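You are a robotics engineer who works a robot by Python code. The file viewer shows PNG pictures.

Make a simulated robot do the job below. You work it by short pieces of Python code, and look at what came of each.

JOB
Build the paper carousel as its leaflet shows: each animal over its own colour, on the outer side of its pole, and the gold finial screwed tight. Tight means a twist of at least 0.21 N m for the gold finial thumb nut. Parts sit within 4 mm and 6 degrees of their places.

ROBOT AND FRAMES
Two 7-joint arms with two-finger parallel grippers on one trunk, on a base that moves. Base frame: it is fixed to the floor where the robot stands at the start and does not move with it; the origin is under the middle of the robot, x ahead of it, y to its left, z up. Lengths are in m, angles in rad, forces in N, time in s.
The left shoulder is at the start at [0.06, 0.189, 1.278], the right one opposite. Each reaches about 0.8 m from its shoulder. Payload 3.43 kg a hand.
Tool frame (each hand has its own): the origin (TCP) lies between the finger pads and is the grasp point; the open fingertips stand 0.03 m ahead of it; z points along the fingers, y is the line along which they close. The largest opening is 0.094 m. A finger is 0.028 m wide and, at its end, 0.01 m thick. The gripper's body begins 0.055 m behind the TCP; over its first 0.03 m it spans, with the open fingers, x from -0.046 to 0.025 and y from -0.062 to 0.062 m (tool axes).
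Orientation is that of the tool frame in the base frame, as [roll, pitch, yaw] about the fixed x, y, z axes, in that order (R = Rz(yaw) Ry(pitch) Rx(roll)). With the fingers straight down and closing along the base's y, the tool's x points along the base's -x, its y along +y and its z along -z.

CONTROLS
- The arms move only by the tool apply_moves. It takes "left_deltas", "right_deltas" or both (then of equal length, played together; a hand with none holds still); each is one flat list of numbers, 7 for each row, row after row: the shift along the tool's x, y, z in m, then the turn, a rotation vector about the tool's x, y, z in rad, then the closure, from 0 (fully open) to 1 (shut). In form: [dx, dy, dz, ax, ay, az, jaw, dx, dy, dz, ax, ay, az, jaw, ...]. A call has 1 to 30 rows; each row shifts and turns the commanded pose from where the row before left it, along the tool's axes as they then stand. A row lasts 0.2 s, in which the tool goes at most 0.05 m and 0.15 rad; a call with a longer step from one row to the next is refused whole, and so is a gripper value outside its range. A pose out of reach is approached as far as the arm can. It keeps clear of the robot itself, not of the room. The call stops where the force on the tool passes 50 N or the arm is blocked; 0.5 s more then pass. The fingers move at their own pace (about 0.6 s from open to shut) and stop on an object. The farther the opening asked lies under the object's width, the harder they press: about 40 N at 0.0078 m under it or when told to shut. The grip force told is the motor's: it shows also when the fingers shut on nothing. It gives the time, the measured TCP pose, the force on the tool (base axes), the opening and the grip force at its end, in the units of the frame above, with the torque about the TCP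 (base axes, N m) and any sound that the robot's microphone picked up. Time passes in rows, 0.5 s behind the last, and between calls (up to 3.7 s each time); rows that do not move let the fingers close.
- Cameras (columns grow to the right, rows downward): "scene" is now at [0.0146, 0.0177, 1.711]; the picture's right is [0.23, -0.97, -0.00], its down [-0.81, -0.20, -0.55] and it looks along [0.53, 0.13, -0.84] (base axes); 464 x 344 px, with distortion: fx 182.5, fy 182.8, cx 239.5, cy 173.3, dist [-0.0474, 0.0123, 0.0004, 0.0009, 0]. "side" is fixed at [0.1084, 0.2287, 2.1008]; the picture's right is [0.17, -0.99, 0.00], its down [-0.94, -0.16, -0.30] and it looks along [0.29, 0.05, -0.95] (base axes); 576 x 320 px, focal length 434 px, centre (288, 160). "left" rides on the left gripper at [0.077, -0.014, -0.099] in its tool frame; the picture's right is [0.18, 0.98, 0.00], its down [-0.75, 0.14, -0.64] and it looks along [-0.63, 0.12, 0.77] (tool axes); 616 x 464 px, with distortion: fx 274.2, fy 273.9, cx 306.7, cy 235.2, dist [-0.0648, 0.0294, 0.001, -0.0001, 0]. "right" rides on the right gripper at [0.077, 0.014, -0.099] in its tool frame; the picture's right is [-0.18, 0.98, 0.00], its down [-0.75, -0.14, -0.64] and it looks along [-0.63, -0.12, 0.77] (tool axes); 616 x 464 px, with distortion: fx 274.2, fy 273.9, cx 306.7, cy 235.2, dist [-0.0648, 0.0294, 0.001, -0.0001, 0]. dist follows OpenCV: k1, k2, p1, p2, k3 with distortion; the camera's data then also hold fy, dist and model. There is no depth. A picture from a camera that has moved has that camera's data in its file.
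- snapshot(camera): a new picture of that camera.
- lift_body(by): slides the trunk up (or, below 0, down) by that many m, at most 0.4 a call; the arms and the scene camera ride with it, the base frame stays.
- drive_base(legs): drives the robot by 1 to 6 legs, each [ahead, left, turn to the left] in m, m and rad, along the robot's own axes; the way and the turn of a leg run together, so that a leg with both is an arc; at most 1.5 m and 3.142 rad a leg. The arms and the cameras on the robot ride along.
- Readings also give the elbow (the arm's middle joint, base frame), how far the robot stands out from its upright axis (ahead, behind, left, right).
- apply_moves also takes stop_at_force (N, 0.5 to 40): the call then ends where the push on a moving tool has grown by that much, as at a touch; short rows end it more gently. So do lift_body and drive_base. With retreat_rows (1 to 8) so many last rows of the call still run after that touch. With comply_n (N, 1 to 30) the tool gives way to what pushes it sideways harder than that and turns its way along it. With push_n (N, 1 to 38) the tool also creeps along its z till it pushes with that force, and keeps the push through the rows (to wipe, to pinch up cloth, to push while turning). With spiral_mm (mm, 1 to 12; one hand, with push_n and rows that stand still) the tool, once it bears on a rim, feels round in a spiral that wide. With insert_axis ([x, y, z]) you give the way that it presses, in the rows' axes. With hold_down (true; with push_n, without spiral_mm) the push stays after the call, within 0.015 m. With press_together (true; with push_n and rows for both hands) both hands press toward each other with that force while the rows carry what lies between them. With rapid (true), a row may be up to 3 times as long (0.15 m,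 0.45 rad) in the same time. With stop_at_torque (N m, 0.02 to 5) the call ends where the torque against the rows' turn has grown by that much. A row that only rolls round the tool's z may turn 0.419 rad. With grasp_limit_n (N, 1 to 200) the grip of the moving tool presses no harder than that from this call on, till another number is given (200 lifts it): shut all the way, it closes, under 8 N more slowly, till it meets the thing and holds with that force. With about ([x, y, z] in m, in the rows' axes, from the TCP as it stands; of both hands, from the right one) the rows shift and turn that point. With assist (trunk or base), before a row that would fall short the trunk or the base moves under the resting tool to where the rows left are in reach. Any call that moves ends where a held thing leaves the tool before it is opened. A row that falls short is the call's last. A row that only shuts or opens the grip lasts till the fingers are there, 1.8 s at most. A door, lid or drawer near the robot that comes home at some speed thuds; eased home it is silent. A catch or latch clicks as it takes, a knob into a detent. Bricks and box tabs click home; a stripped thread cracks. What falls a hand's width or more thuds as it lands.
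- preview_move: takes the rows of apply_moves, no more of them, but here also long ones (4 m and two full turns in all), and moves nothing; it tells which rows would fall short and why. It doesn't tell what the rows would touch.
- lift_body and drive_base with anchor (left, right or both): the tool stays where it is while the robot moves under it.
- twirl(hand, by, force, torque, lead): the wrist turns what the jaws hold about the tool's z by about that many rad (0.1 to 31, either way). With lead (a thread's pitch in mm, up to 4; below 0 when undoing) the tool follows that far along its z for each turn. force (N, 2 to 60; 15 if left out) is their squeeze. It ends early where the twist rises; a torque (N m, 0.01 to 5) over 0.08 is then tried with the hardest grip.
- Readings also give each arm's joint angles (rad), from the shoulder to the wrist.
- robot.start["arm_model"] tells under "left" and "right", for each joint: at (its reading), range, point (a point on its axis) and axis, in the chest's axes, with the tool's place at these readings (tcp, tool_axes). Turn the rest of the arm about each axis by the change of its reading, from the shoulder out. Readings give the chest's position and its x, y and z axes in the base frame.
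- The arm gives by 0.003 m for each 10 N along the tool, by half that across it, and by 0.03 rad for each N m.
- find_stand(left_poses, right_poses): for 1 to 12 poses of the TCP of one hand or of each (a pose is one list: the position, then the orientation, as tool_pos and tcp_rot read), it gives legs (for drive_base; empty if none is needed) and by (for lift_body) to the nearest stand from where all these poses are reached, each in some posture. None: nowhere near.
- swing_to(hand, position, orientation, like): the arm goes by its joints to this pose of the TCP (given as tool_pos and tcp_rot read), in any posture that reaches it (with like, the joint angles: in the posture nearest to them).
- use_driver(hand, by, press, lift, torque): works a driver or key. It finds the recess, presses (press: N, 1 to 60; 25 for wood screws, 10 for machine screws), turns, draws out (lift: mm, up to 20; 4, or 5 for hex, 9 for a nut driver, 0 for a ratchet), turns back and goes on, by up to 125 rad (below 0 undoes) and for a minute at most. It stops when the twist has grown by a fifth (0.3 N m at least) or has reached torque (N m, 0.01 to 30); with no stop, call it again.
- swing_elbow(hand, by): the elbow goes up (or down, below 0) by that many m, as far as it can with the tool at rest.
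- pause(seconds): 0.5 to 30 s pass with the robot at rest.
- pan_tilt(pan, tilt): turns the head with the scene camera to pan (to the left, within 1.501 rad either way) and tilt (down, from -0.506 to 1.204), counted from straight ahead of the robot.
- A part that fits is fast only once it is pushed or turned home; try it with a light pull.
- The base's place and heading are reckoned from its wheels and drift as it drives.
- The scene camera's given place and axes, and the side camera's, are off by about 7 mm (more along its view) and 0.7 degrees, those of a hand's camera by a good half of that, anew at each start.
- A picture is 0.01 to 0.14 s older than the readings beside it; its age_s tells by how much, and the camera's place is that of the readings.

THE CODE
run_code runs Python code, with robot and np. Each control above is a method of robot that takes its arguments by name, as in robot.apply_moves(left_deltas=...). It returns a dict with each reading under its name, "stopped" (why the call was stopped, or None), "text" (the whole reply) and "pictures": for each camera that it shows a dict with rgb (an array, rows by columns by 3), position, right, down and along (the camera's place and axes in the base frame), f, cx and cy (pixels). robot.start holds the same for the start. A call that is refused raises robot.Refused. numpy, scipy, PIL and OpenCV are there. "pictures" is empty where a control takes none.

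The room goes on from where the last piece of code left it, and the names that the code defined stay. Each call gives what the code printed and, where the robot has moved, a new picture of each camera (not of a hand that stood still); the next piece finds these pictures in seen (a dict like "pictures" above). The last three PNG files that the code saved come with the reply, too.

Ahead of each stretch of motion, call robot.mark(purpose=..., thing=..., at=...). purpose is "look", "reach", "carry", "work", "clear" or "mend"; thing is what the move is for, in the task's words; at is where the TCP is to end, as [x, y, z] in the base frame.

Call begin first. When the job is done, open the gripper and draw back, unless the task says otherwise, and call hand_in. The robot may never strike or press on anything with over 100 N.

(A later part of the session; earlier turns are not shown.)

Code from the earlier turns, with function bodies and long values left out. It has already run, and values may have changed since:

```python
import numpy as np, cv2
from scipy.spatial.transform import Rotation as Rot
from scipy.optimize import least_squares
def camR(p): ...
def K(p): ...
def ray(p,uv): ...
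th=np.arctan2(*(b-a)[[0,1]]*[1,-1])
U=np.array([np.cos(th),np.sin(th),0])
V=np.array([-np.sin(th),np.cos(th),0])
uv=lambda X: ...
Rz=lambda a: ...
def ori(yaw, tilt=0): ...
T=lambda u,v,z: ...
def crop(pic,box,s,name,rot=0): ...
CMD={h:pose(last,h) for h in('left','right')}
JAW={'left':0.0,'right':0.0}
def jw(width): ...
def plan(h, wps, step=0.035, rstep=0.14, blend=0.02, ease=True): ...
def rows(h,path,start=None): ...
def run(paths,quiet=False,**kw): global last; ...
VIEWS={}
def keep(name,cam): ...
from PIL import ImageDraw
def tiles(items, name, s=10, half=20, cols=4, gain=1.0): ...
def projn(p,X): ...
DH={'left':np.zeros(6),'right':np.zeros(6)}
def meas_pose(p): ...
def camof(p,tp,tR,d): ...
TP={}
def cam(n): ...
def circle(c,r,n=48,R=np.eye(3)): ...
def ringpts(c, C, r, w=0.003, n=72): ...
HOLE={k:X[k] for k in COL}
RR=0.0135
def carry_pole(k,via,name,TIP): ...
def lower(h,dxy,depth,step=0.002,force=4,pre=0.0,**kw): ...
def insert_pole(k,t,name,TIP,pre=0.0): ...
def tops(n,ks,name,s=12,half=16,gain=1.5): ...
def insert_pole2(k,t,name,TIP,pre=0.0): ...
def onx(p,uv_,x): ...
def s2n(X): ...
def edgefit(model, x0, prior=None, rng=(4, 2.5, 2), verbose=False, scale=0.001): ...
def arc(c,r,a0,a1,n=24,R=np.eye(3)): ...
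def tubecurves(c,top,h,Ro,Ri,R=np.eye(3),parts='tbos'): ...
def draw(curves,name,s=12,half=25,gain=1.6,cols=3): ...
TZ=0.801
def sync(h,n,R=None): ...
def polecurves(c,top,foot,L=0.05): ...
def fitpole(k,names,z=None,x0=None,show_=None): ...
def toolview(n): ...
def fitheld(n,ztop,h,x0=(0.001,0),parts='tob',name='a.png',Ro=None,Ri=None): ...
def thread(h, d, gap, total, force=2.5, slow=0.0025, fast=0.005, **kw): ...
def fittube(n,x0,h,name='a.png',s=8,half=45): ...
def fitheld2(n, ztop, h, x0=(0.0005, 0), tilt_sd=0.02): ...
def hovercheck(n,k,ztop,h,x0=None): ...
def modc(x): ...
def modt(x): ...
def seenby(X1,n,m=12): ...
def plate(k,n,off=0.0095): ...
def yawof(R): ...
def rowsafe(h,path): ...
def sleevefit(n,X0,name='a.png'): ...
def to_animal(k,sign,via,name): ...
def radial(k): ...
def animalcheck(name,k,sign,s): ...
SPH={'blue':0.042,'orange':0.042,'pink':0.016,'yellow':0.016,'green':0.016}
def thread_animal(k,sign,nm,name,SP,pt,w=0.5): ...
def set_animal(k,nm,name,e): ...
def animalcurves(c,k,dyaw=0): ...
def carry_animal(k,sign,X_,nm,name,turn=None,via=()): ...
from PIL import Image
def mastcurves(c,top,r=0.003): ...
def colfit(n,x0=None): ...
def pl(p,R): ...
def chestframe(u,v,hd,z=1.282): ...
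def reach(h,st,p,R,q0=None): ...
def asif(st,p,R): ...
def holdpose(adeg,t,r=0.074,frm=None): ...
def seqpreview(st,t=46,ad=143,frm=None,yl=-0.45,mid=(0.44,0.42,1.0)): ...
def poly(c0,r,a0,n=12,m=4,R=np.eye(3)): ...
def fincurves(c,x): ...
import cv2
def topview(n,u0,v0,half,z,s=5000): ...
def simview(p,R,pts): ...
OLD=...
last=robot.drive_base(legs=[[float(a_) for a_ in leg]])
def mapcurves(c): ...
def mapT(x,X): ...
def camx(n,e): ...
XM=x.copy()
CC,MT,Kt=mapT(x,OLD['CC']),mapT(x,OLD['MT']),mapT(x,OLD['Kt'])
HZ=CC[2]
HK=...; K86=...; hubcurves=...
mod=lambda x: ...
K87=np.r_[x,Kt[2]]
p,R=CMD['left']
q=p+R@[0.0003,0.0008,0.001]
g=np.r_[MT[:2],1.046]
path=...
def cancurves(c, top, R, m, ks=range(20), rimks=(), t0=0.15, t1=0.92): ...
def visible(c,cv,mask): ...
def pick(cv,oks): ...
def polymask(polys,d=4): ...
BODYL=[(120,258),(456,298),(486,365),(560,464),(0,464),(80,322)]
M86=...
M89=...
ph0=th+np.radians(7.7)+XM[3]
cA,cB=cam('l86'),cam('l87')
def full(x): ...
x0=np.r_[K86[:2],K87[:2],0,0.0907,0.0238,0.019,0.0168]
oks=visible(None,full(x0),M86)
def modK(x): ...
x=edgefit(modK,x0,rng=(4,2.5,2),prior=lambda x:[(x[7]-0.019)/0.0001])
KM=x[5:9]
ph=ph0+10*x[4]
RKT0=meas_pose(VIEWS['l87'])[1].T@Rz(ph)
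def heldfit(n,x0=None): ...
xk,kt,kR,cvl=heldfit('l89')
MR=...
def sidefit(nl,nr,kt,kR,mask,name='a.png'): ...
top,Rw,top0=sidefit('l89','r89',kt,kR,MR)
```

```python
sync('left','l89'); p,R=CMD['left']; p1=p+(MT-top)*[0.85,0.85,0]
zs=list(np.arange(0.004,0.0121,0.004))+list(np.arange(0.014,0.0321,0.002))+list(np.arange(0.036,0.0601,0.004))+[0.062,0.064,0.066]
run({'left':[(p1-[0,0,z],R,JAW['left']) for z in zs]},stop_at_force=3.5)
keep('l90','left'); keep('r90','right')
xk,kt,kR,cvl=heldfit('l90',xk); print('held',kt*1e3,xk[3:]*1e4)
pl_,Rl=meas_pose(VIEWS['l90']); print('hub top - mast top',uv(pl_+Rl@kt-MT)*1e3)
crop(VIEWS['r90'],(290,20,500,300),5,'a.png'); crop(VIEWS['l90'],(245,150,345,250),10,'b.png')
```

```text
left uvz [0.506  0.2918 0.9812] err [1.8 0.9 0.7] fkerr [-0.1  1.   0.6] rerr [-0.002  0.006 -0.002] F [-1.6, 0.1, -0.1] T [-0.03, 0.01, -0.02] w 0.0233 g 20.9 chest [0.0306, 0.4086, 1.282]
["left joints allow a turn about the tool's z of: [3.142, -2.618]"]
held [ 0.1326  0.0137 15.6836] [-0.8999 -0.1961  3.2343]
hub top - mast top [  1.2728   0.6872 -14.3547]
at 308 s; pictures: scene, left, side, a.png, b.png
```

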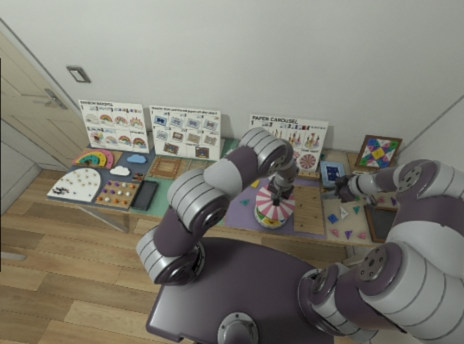

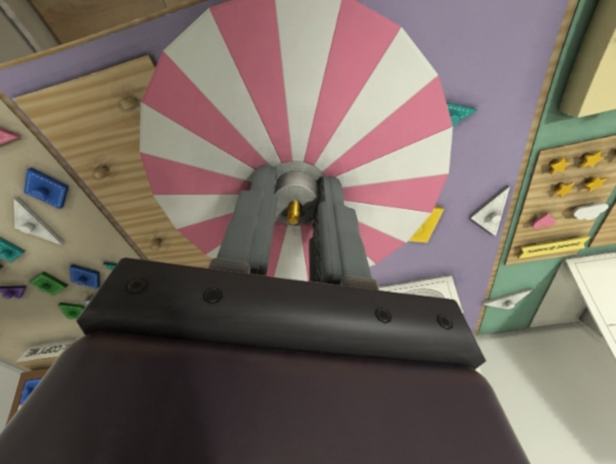

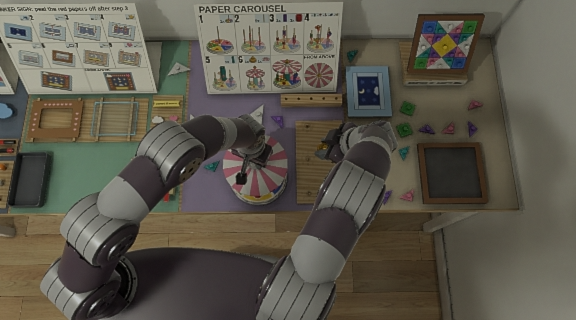

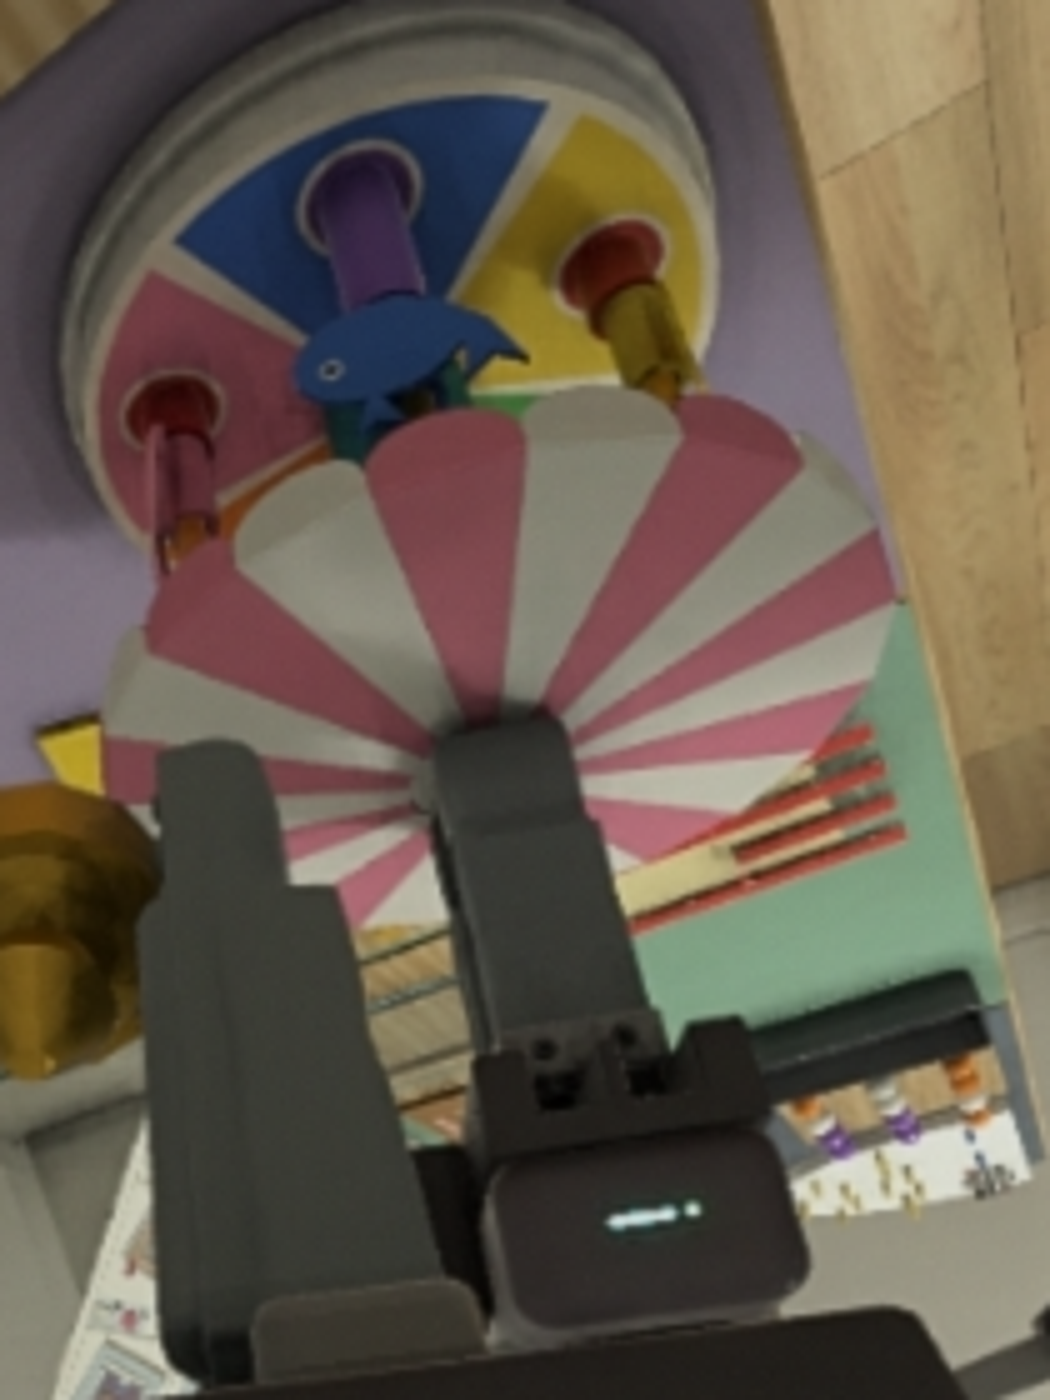

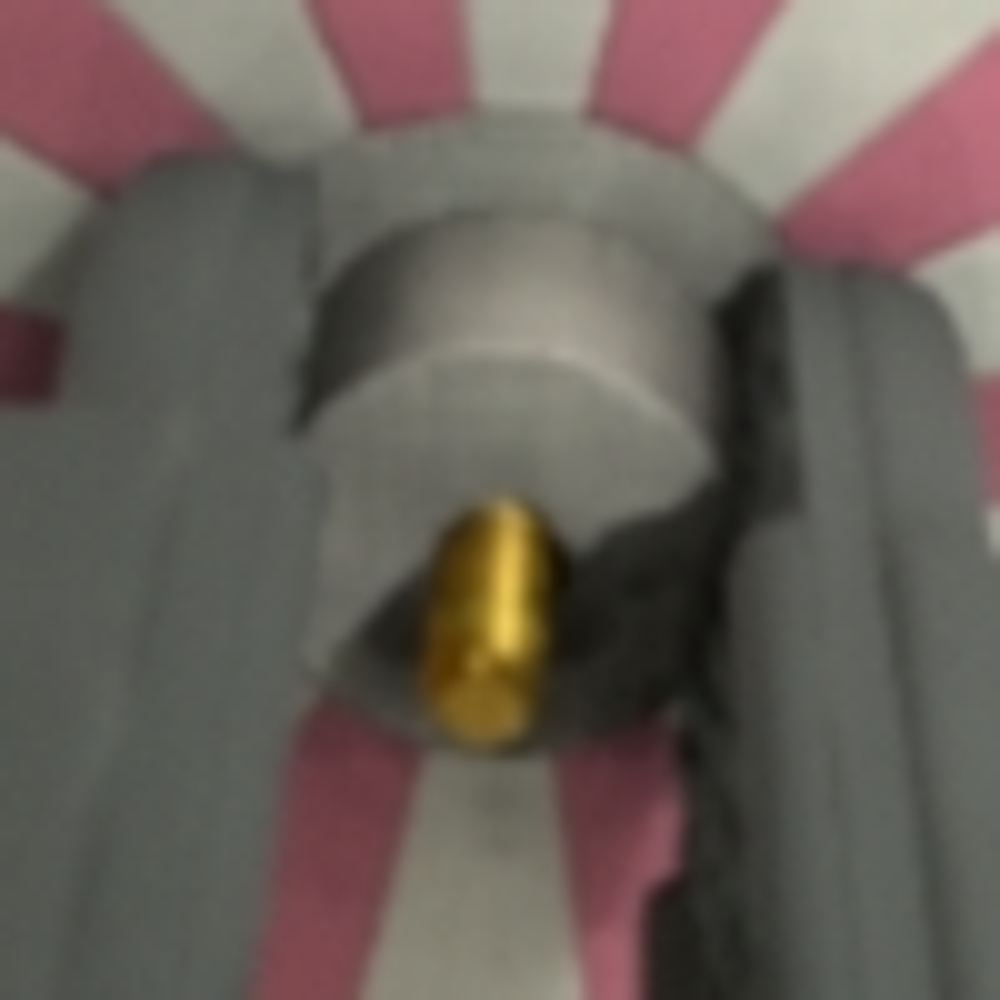

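```python
lower('left',(-0.0006*U-0.0003*V)[:2],0.007,step=0.001,force=3)
keep('l91','left'); keep('r91','right')
xk,kt,kR,cvl=heldfit('l91',xk); print('held',kt*1e3,xk[3:]*1e4)
pl_,Rl=meas_pose(VIEWS['l91']); print('hub top - mast top',uv(pl_+Rl@kt-MT)*1e3)
MR2=polymask([[(321,168),(344,168),(380,290),(470,282),(520,365),(520,464),(250,464),(250,176),(321,176)],[(376,166),(402,161),(425,225),(452,250),(452,290),(385,290)]],3)
top,Rw,top0=sidefit('l91','r91',kt,kR,MR2); print('hub top - mast (right camera)',uv(top-MT)*1e3,'axis',uv(Rw[:,2]))
```

```text
left uvz [0.5053 0.292  0.9801] err [0. 0. 0.] fkerr [-0.9 -0.9  1.5] rerr [0. 0. 0.] F [0.6, 0.3, 0.6] T [-0.04, 0.02, 0.03] w 0.0233 g 21.1 chest [0.0309, 0.4087, 1.282]
STOPPED stopped in row 4 (left hand): the force on the tool changed by as much as was asked; the commanded pose now lies on the row's line, as far along as the tool got
["left joints allow a turn about the tool's z of: [3.142, -2.618]", "stopped in row 4 (left hand): the force on the tool changed by as much as was asked; the commanded pose now lies on the row's line, as far along as the tool got"]
held [ 0.1271  0.0134 15.6839] [-0.9705  0.0742  3.3393]
hub top - mast top [  0.4639   0.0859 -14.5935]
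right corr [-0.  -0.  -0.1 -0.1 -0.   0. ] 15
canopy corr [-0.1787  0.8768  0.3927] [-0.2161 -1.0962 -1.6892]
hub top - mast (right camera) [  0.2851   0.9626 -14.2008] axis [ 0.0018 -0.0006  1.    ]
at 309 s; pictures: scene, side, a.png
```

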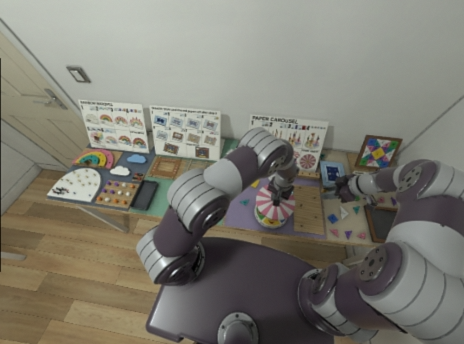

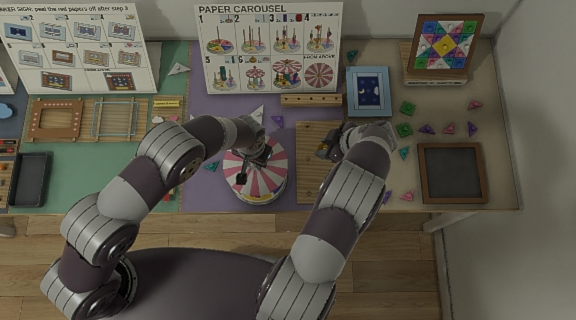

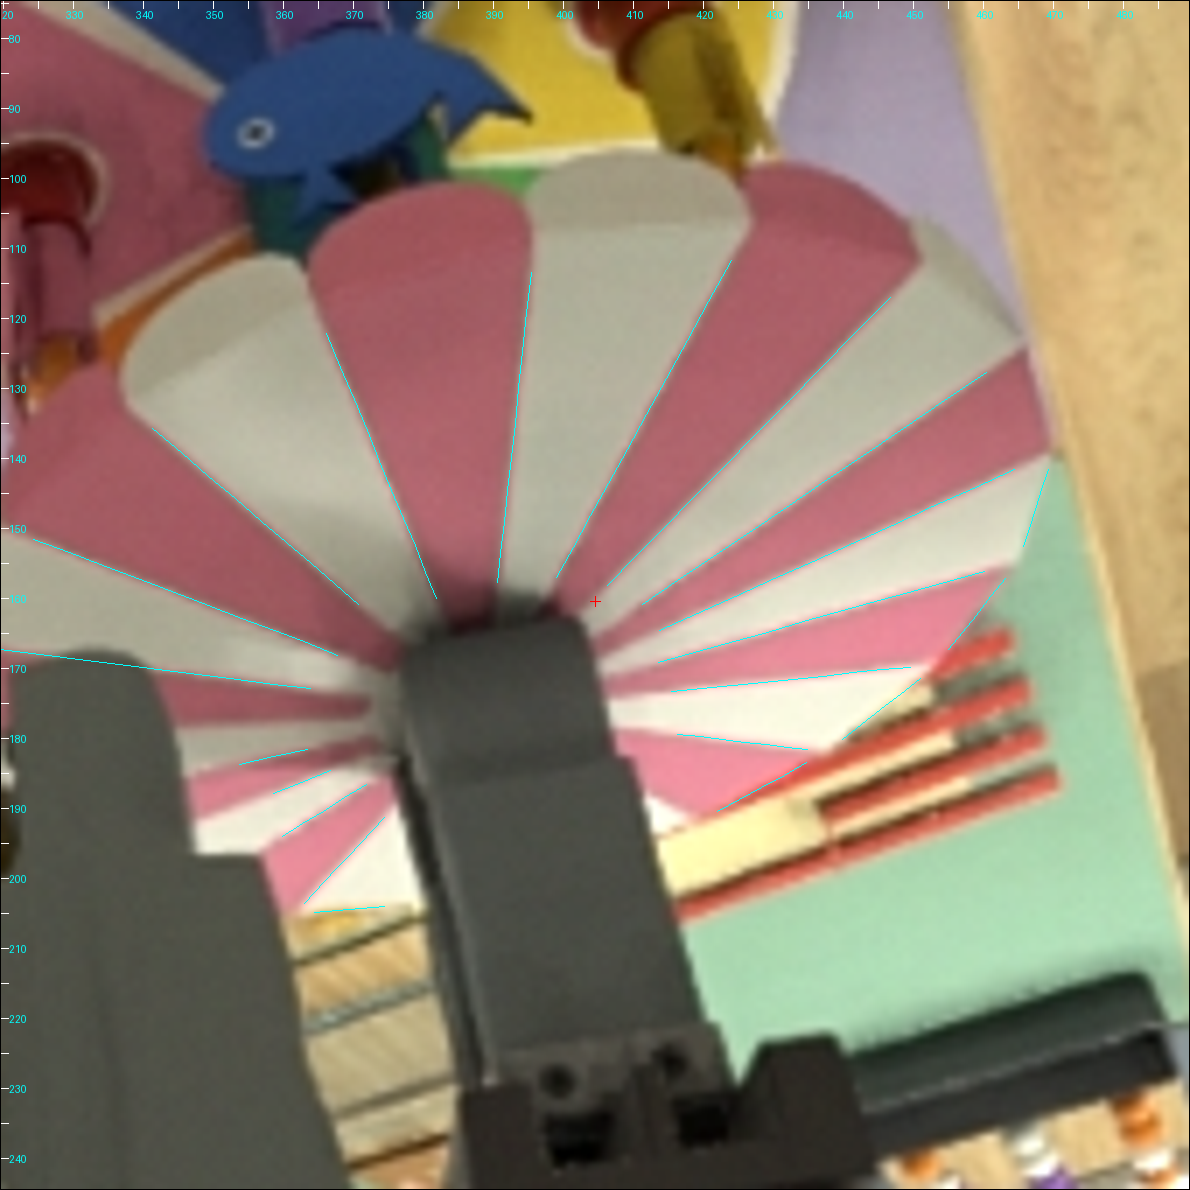

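```python
def boxpts(x0,x1,y0,y1,z0,z1,d=0.004):
    g=np.array(np.meshgrid(*[np.linspace(a,b,max(2,int((b-a)/d)+1)) for a,b in((x0,x1),(y0,y1),(z0,z1))])).reshape(3,-1).T; return g
def handpts(w,h='left'):
    sy=-1 if h=='left' else 1
    fg=np.vstack([boxpts(-.014,.014,w/2,w/2+.01,0.005,.028),boxpts(-.014,.014,w/2,w/2+.018,-.055,0.005)]); fg=np.vstack([fg,fg*[1,-1,1]])
    return {'fingers':fg,'body':np.vstack([boxpts(-.046,.025,-.062,.062,-.085,-.055,0.006),boxpts(-.05,.05,-.062,.062,-.2,-.085,0.01)]),'camera':boxpts(.055,.1,sy*.014-.025,sy*.014+.025,-.135,-.085,0.008)}
from scipy.spatial import cKDTree
KTOP=np.r_[MT[:2],MT[2]-0.0144]
ob={'canopy':np.vstack([circle(KTOP-[0,0,z],r,120) for r,z in[(0.0908,0.0246),(0.0908,0.031),(0.0908,0.0375),(0.08,0.023),(0.07,0.022),(0.06,0.0205),(0.05,0.019),(0.04,0.018),(0.03,0.0165),(0.02,0.015),(0.013,0.008),(0.013,0)]]+[circle(MT,0.003,8)])}
an=[]
for k in HOLE:
    er=(HOLE[k]-CC)/np.linalg.norm(HOLE[k]-CC); Rr=np.c_[er,np.cross([0,0,1],er),[0,0,1]]
    an+=[HOLE[k]+boxpts(0.006,0.010,-.027,.027,SPH[k]-0.002,SPH[k]+0.04,0.003)@Rr.T]+[circle(HOLE[k]+[0,0,z],0.008,12) for z in np.arange(0,0.108,0.005)]
ob['animals']=np.vstack(an); trees={k:cKDTree(v) for k,v in ob.items()}
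def clearance(path,h='left'):
    res={}
    for i,(p_,R_,j_) in enumerate(path):
        for nm,X1 in handpts(0.094*(1-j_),h).items():
            W_=p_+X1@R_.T
            for k,t_ in trees.items():
                d=t_.query(W_)[0].min()
                if d<res.get((nm,k),(9,))[0]: res[(nm,k)]=(round(d,4),i)
            on=W_@U>0.375
            if on.any() and W_[on,2].min()-TZ<res.get((nm,'table'),(9,))[0]: res[(nm,'table')]=(round(W_[on,2].min()-TZ,4),i)
    return res
def holdpose(adeg,t,r=0.075,frm=None):
    a=np.radians(adeg); R=ori(th+np.radians(adeg if frm is None else frm)-np.pi,np.radians(t)); return CC+r*(np.cos(a)*U+np.sin(a)*V)-R@[0.012,0,0.028],R
sync('left','l91'); p,R=CMD['left']; JAW0=JAW['left']; JAW['left']=jw(0.04)
def pol(a,r,z): a=np.radians(a); return np.r_[(CC+r*(np.cos(a)*U+np.sin(a)*V))[:2],z]
def holdpath(ad,t,frm):
    hp,hR=holdpose(ad,t,frm=frm); o=-hR[:,2]*[1,1,0]; o/=np.linalg.norm(o)
    return plan('left',[(pol(155,0.02,1.0),R),(pol(148,0.06,1.0),ori(th-0.6,0.2),jw(0.03)),(pol(138,0.118,0.965),ori(th-0.75,0.55),jw(0.012)),(pol(137,0.132,0.91),ori(th+np.radians(frm-180),0.85),1.0),(hp+0.022*o+[0,0,0.018],hR),(hp+[0,0,0.006],hR)],0.028),hp,hR
for ad,t,frm in[(143.5,56,143.5),(142,56,133),(141,57,125)]:
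    path,hp,hR=holdpath(ad,t,frm); print(ad,t,frm,len(path),rowsafe('left',path+[(hp-[0,0,0.005],hR,1.0)]),clearance(path[1:]+[(hp,hR,1.0)]))
JAW['left']=JAW0
```

```text
left hand would fall short: row 8 (row 8: the arm would meet the robot's body; short by 0.006 m and 0.035 rad; another posture of the arm reaches the last pose; with assist the robot looks for a place from which the rows are in reach)
143.5 56 143.5 12 False {('fingers', 'canopy'): (np.float64(0.0037), 5), ('fingers', 'animals'): (np.float64(0.0068), 10), ('fingers', 'table'): (np.float64(0.0252), 11), ('body', 'canopy'): (np.float64(0.0205), 10), ('body', 'animals'): (np.float64(0.0539), 11), ('body', 'table'): (np.float64(0.0586), 11), ('camera', 'canopy'): (np.float64(0.1215), 10), ('camera', 'animals'): (np.float64(0.1204), 10), ('camera', 'table'): (np.float64(0.2389), 3)}
left hand would fall short: row 6, 7, 8, 9, 10, 11 (row 6: joint 3 at its end (1 is at the shoulder); short by 0.024 m and 0.14 rad; another posture of the arm reaches the last pose; with assist the robot looks for a place from which the rows are in reach)
142 56 133 12 False {('fingers', 'canopy'): (np.float64(0.0044), 5), ('fingers', 'animals'): (np.float64(0.0041), 11), ('fingers', 'table'): (np.float64(0.0252), 11), ('body', 'canopy'): (np.float64(0.0197), 10), ('body', 'animals'): (np.float64(0.0485), 10), ('body', 'table'): (np.float64(0.0586), 11), ('camera', 'canopy'): (np.float64(0.1207), 10), ('camera', 'animals'): (np.float64(0.1173), 10), ('camera', 'table'): (np.float64(0.2404), 3)}
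141 57 125 12 True {('fingers', 'canopy'): (np.float64(0.0032), 5), ('fingers', 'animals'): (np.float64(0.0034), 11), ('fingers', 'table'): (np.float64(0.0252), 11), ('body', 'canopy'): (np.float64(0.0193), 10), ('body', 'animals'): (np.float64(0.0453), 10), ('body', 'table'): (np.float64(0.0566), 11), ('camera', 'canopy'): (np.float64(0.1208), 10), ('camera', 'animals'): (np.float64(0.1157), 11), ('camera', 'table'): (np.float64(0.0222), 11)}
at 309 s; pictures: scene, side
```

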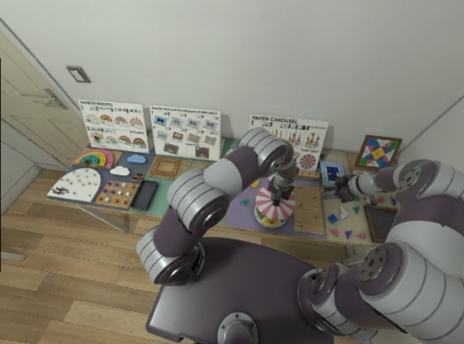

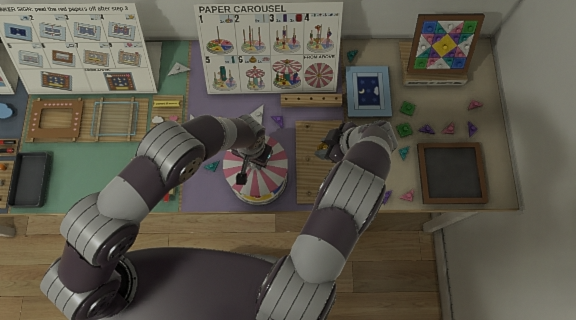

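```python
def plateview(n,k,old=False,s=8000):
    c=cam(n); H_=(OLD['HOLE'] if old else HOLE)[k]; C_=OLD['CC'] if old else CC; er=(H_-C_)/np.linalg.norm(H_-C_); et=np.cross([0,0,1],er)
    zz,tt=np.meshgrid(0.07-np.arange(560)/s,-0.045+np.arange(720)/s,indexing='ij'); X1=H_+0.009*er+tt.reshape(-1,1)*et+zz.reshape(-1,1)*[0,0,1]
    q=projn(c,X1).reshape(560,720,2).astype(np.float32); im=Image.fromarray(cv2.remap(np.ascontiguousarray(c['rgb']),q[...,0],q[...,1],cv2.INTER_CUBIC)); d_=ImageDraw.Draw(im)
    for t_ in range(-40,41,10): d_.line([((t_+45)*8,0),((t_+45)*8,12)],fill='white'); d_.text(((t_+45)*8,14),str(t_),fill='white')
    for z_ in range(0,70,10): d_.line([(0,(70-z_)*8),(12,(70-z_)*8)],fill='white'); d_.text((14,(70-z_)*8-10),str(z_),fill='white')
    return im
out=Image.new('RGB',(1440,1120))
for i,(n,k,o) in enumerate([('l85','green',False),('r85','yellow',False),('r74','yellow',True),('r85','blue',False)]): out.paste(plateview(n,k,o),(720*(i%2),560*(i//2)))
out.save('a.png')
c=cam('l85'); tiles([(c,(70,130),[projn(c,circle(CC,r_,200)) for r_ in(0.08,0.085)]+[projn(c,circle(CC-[0,0,0.0267],0.09,200))])],'b.png',s=6,half=80,gain=1.2)
```

```text
at 309 s; pictures: a.png, b.png
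```

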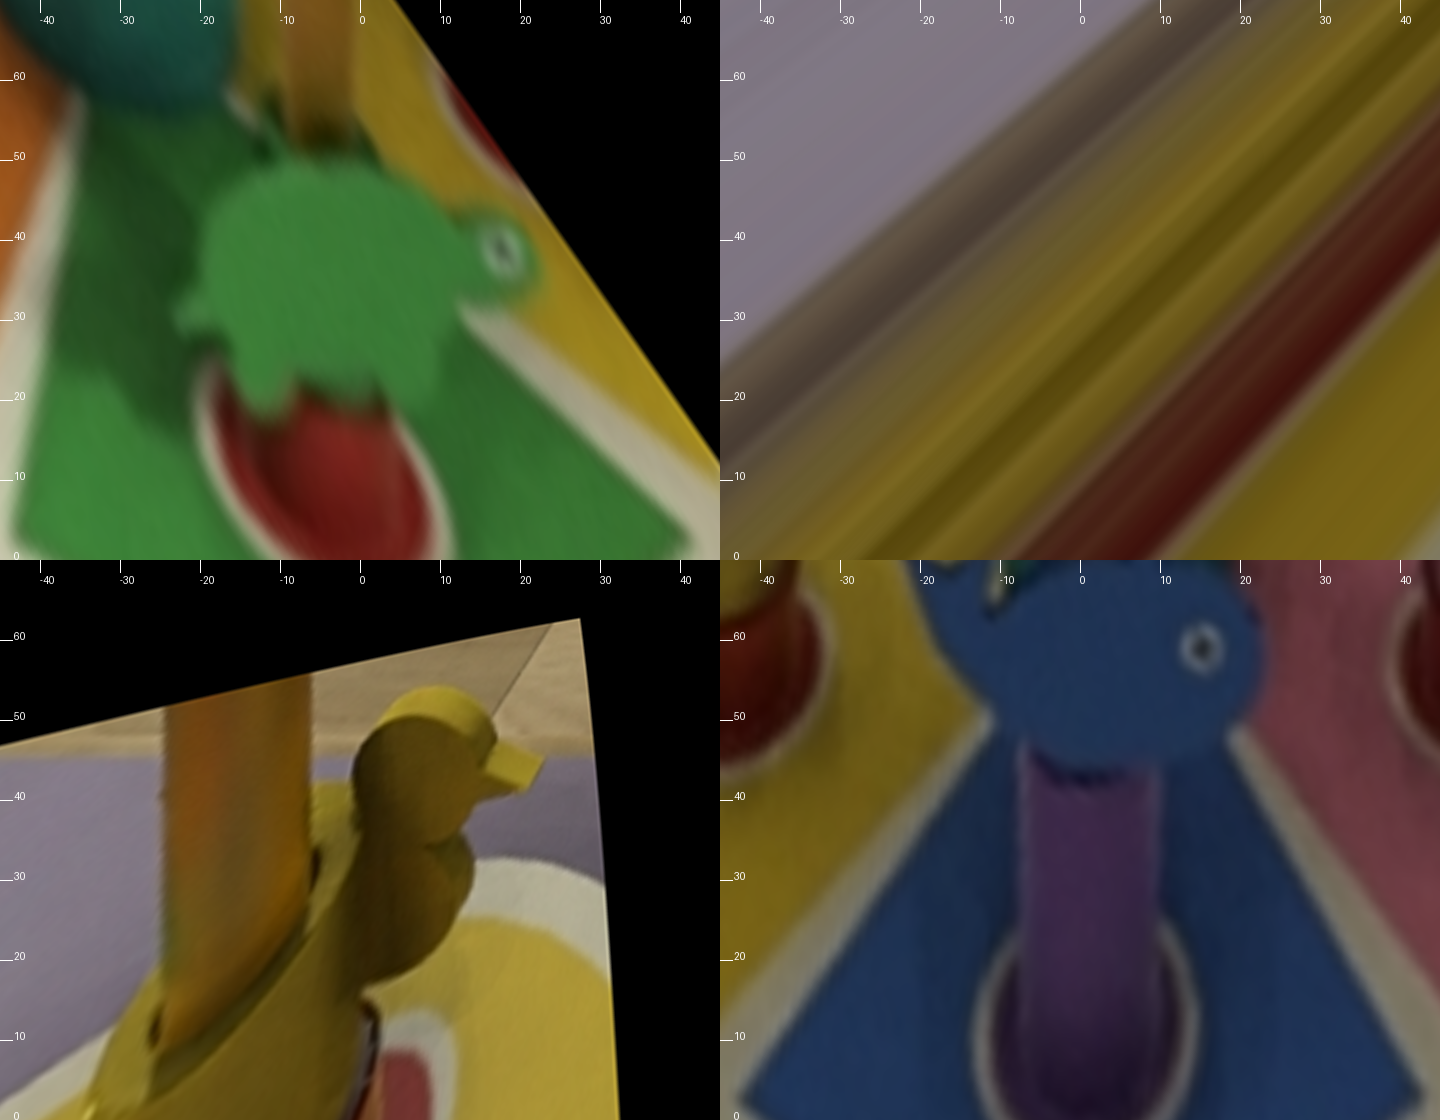

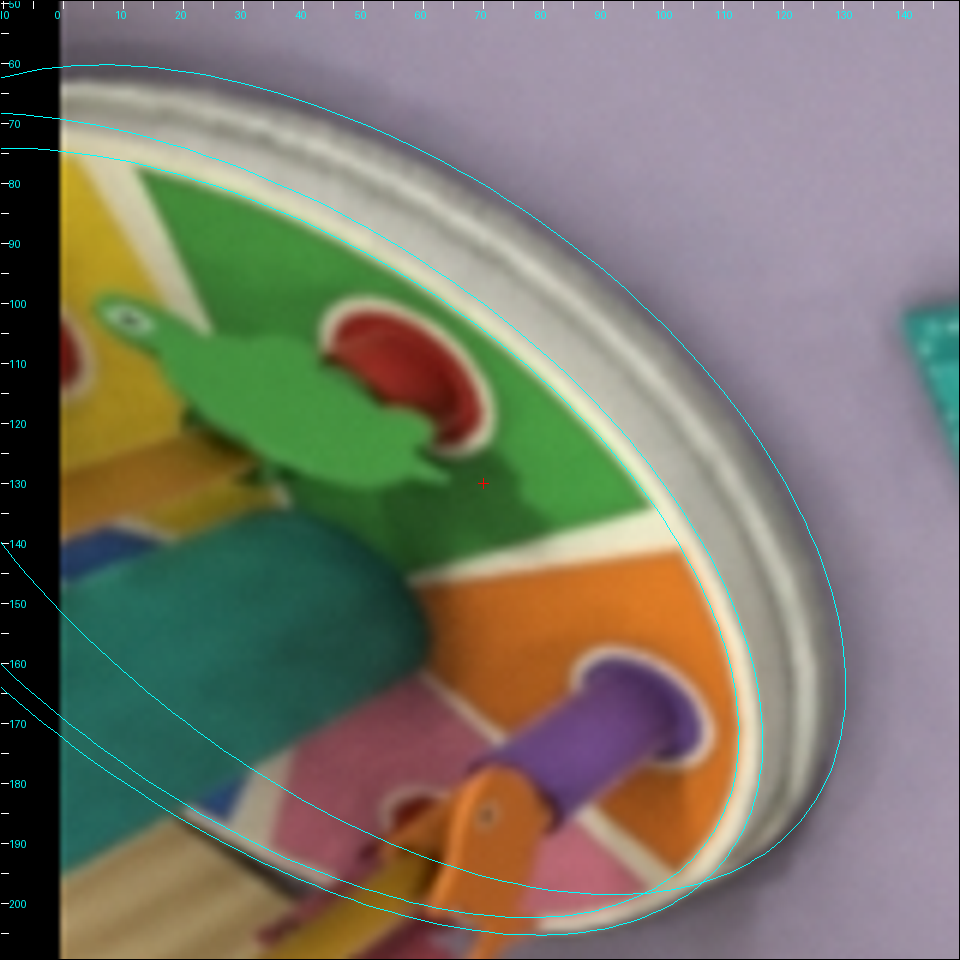

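```python
an=[]
for k in HOLE:
    er=(HOLE[k]-CC)/np.linalg.norm(HOLE[k]-CC); Rr=np.c_[er,np.cross([0,0,1],er),[0,0,1]]
    an+=[HOLE[k]+boxpts(0.006,0.0095,-.0235,.0235,SPH[k]+0.008,SPH[k]+0.04,0.003)@Rr.T,HOLE[k]+boxpts(0.006,0.0095,-.016,.016,SPH[k],SPH[k]+0.01,0.003)@Rr.T]+[circle(HOLE[k]+[0,0,z],0.008,12) for z in np.arange(0,0.108,0.005)]
ob['animals']=np.vstack(an); trees={k:cKDTree(v) for k,v in ob.items()}
JAW['left']=jw(0.04)
def holdpath(ad,t,frm,r=0.077):
    hp,hR=holdpose(ad,t,r,frm=frm); o=-hR[:,2]*[1,1,0]; o/=np.linalg.norm(o); yw=np.radians(frm-180)
    return plan('left',[(pol(155,0.02,1.003),R),(pol(140,0.065,1.008),ori(th-0.65,0.15),jw(0.03)),(pol(128,0.125,0.985),ori(th+yw,0.45),jw(0.012)),(pol(128,0.142,0.925),ori(th+yw,0.8),1.0),(hp+0.03*o+[0,0,0.026],hR),(hp+0.004*o+[0,0,0.008],hR)],0.026),hp,hR
for ad,t,frm in[(142,55,130),(141.5,55,126),(141,56,122)]:
    path,hp,hR=holdpath(ad,t,frm); print(ad,t,frm,len(path),rowsafe('left',path+[(hp-[0,0,0.005],hR,1.0)]),{k:(float(v[0]),v[1]) for k,v in clearance(path[1:]+[(hp,hR,1.0)]).items() if v[0]<0.05})
JAW['left']=JAW0
```

```text
142 55 130 13 True {('fingers', 'canopy'): (0.0141, 0), ('fingers', 'animals'): (0.0068, 12), ('fingers', 'table'): (0.0252, 12), ('body', 'canopy'): (0.0197, 12), ('body', 'animals'): (0.0469, 12)}
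141.5 55 126 13 True {('fingers', 'canopy'): (0.0143, 0), ('fingers', 'animals'): (0.0055, 12), ('fingers', 'table'): (0.0252, 12), ('body', 'canopy'): (0.0187, 12), ('body', 'animals'): (0.0444, 12), ('camera', 'table'): (0.0343, 12)}
141 56 122 14 True {('fingers', 'canopy'): (0.0138, 0), ('fingers', 'animals'): (0.0047, 13), ('fingers', 'table'): (0.0252, 13), ('body', 'canopy'): (0.019, 13), ('body', 'animals'): (0.0435, 13), ('camera', 'table'): (0.0171, 13)}
at 309 s; pictures: scene, side
```

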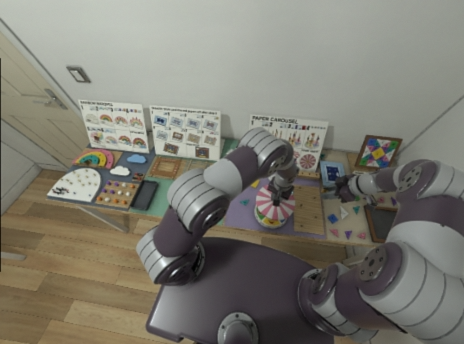

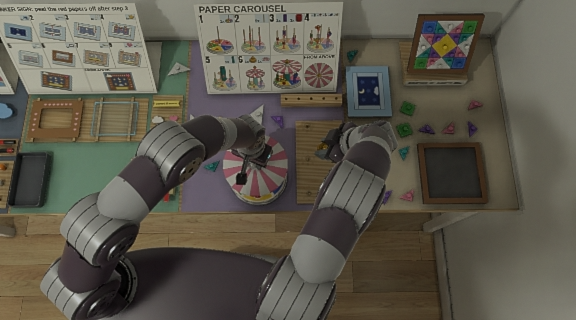

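```python
sync('left','l91'); p,R=CMD['left']; CMD['right']=TP['r85']
JAW['left']=jw(0.04)
ad,t,frm=144,55,130; hp,hR=holdpose(ad,t,0.077,frm=frm); o=-hR[:,2]*[1,1,0]; o/=np.linalg.norm(o); yw=np.radians(frm-180)
pL=plan('left',[(pol(155,0.02,1.003),R),(pol(140,0.065,1.008),ori(th-0.65,0.15),jw(0.03)),(pol(128,0.125,0.985),ori(th+yw,0.45),jw(0.012)),(pol(129,0.142,0.925),ori(th+yw,0.8),1.0),(hp+0.028*o+[0,0,0.024],hR)],0.026)
RN_=ori(th+np.radians(120)); gN=np.r_[MT[:2],1.030]
pR=[(CMD['right'][0],CMD['right'][1],1.0)]*4+plan('right',[(T(0.505,0.21,1.062),ori(th+np.radians(100),0.17)),(gN+[0,0,0.012]-0.012*V,ori(th+np.radians(118),0.02)),(gN,RN_)],0.026)
n=max(len(pL),len(pR)); pL2=pL+[pL[-1]]*(n-len(pL)); pR2=pR+[pR[-1]]*(n-len(pR))
tx=robot.preview_move(left_deltas=rows('left',pL2+[(hp-[0,0,0.004],hR,1.0)]),right_deltas=rows('right',pR2+[(gN-[0,0,0.035],RN_,1.0)]))['text']; print(len(pL),len(pR),tx)
print({k:(float(v[0]),v[1]) for k,v in clearance(pL[1:]+[(hp,hR,1.0)]).items() if v[0]<0.05})
JAW['left']=JAW0
if tx.startswith('every'):
    robot.mark(purpose='clear',thing='canopy',at=pL[1][0].tolist())
    run({'left':[(p,R,jw(0.04))]},quiet=True)
    robot.mark(purpose='carry',thing='gold finial',at=(gN-[0,0,0.017]).tolist())
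    run({'left':pL2,'right':pR2}); keep('l92','left'); keep('r92','right')
```

```text
12 14 every row is in reach
{('fingers', 'canopy'): (0.0139, 0), ('fingers', 'animals'): (0.0068, 11), ('fingers', 'table'): (0.0252, 11), ('body', 'canopy'): (0.0192, 11), ('body', 'animals'): (0.0464, 11)}
left uvz [0.4133 0.3726 0.8786] err [-0.9  2.1  0.8] fkerr [-0.4  2.1  1.9] rerr [ 0.001 -0.005  0.005] F [0.0, -0.6, -0.1] T [-0.01, -0.02, 0.03] w 0.0 g 30.2 chest [0.0311, 0.4113, 1.2791]
right uvz [0.5048 0.2927 1.0304] err [0.2 1.3 0.4] fkerr [-0.5  2.1  1.7] rerr [ 0.004 -0.002  0.006] F [0.5, -0.5, -1.4] T [0.03, 0.0, -0.04] w 0.0279 g 15.8 chest [0.0311, 0.4113, 1.2791]
["left joints allow a turn about the tool's z of: [2.793, -3.142]", "right joints allow a turn about the tool's z of: [4.712, -1.047]"]
at 313 s; pictures: scene, right, left, side
```

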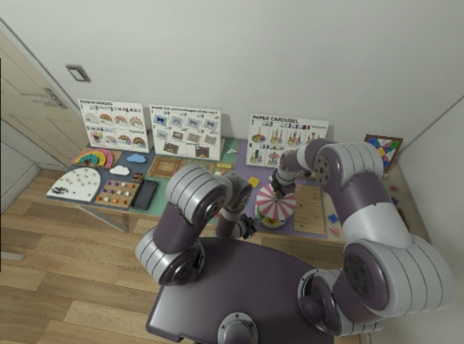

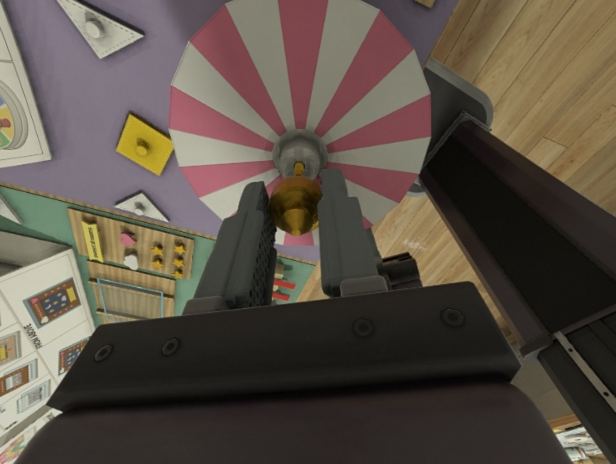

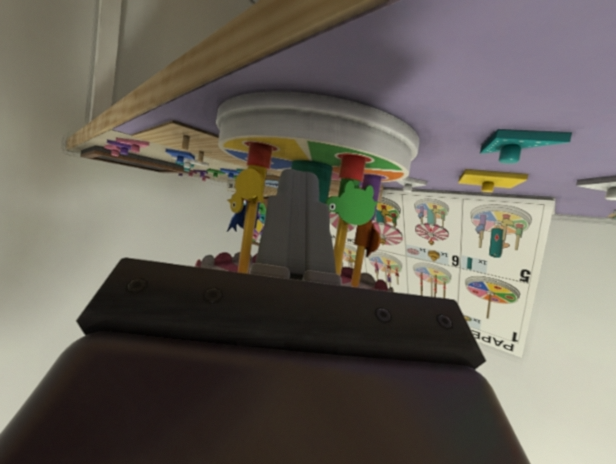

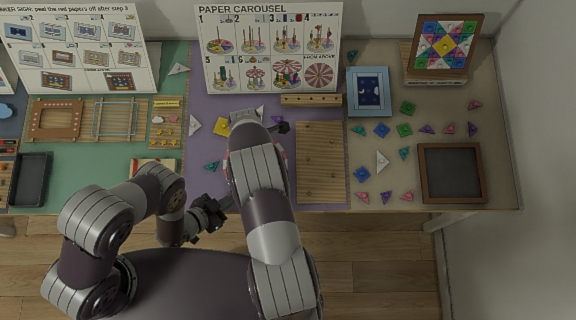

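```python
cl=cam('l92'); cp=hp+hR@[0.012,0,0.028]
cv=[projn(cl,circle(CC,0.084,100)),projn(cl,circle(cp,0.003))]+[projn(cl,np.array([HOLE[k],HOLE[k]+[0,0,0.108]])) for k in HOLE]
tiles([(cl,(318,190),cv)],'a.png',s=6,half=110,gain=1.6)
t=toolview('r92'); cr=cam('r92')
tiles([(cr,(298,185),[projn(cr,circle(KTOP,0.0128)),projn(cr,circle(MT,0.003)),projn(cr,circle(KTOP,0.0035))]),(cr,(298,185))],'b.png',s=7,half=55,gain=1.8)
```

```text
at 313 s; pictures: a.png, b.png
```

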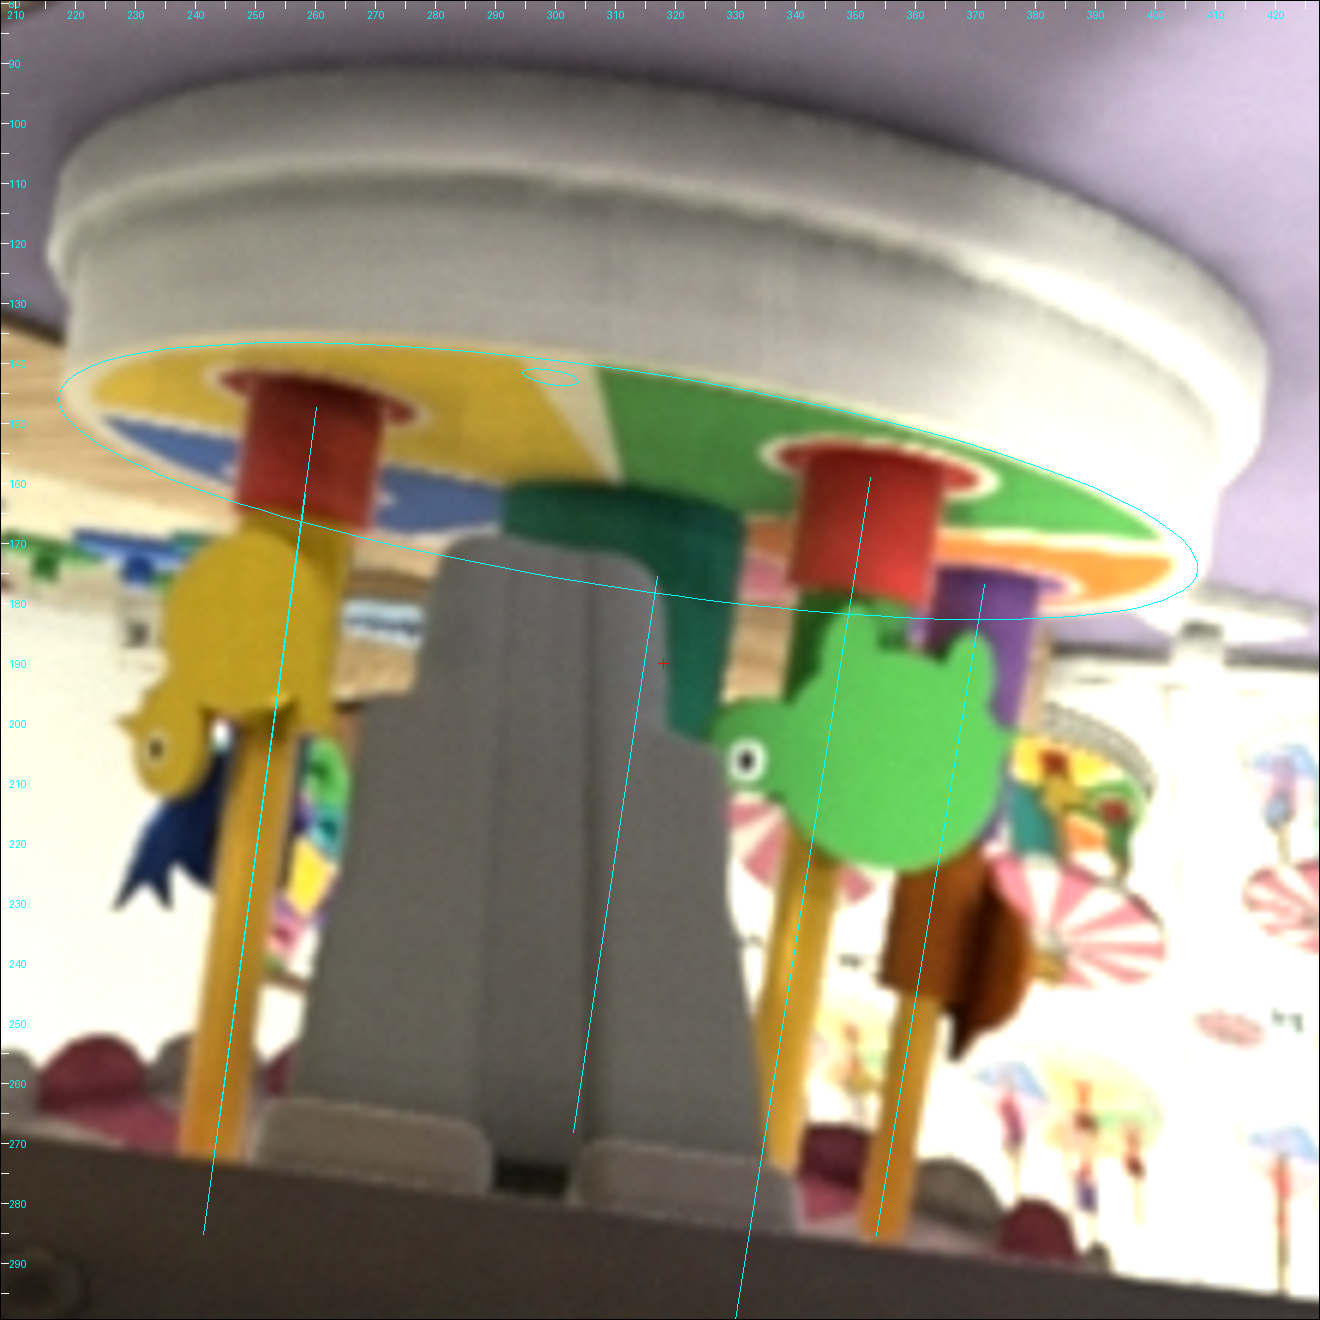

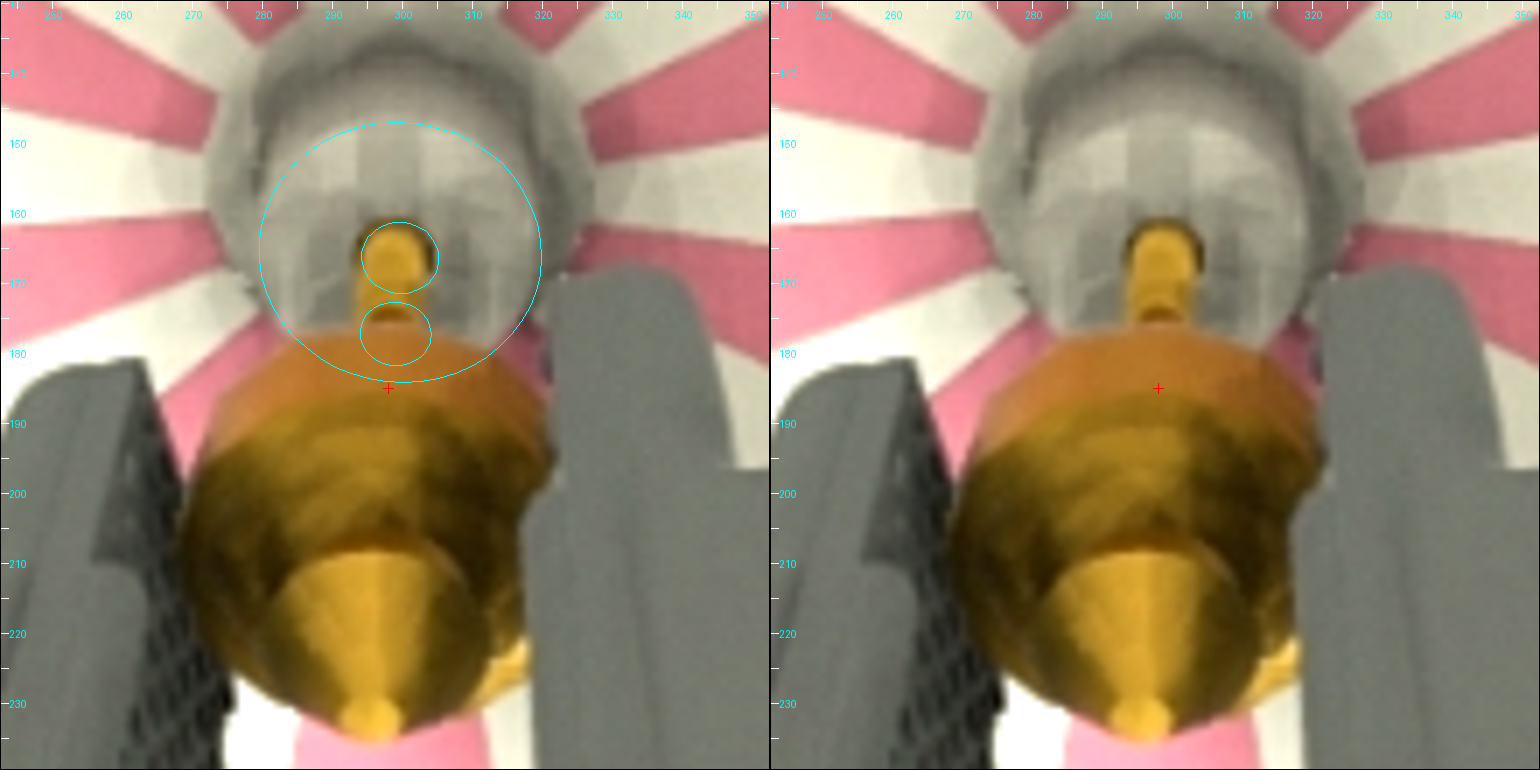

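```python
CMD['left']=(meas_pose(VIEWS['l92'])[0],hR)
robot.mark(purpose='work',thing='carousel base (hold it still)',at=hp.tolist())
pL=plan('left',[(hp+0.006*o+[0,0,0.011],hR),(hp+[0,0,0.005],hR)],0.008,ease=False)+[(hp-[0,0,z],hR,1.0) for z in np.arange(-0.003,0.0071,0.002)]
run({'left':pL},stop_at_force=4); keep('l93','left')
print('contact depth vs plan',(meas_pose(VIEWS['l93'])[0]-hp)*1e3)
cl=cam('l93'); tiles([(cl,(305,200),[projn(cl,circle(CC,0.084,100))])],'a.png',s=5,half=125,gain=1.6)
```

```text
left uvz [0.4334 0.3489 0.8563] err [0. 0. 0.] fkerr [-1.1 -0.1  0.7] rerr [0. 0. 0.] F [0.5, 0.8, -0.9] T [0.02, 0.0, 0.01] w 0.0 g 30.5 chest [0.0312, 0.4112, 1.2791]
STOPPED stopped in row 9 (left hand): the force on the tool changed by as much as was asked; the commanded pose now lies on the row's line, as far along as the tool got
["left joints allow a turn about the tool's z of: [2.967, -2.967]", "stopped in row 9 (left hand): the force on the tool changed by as much as was asked; the commanded pose now lies on the row's line, as far along as the tool got"]
contact depth vs plan [ 1.2627 -0.4506  2.1474]
at 316 s; pictures: scene, left, side, a.png
```

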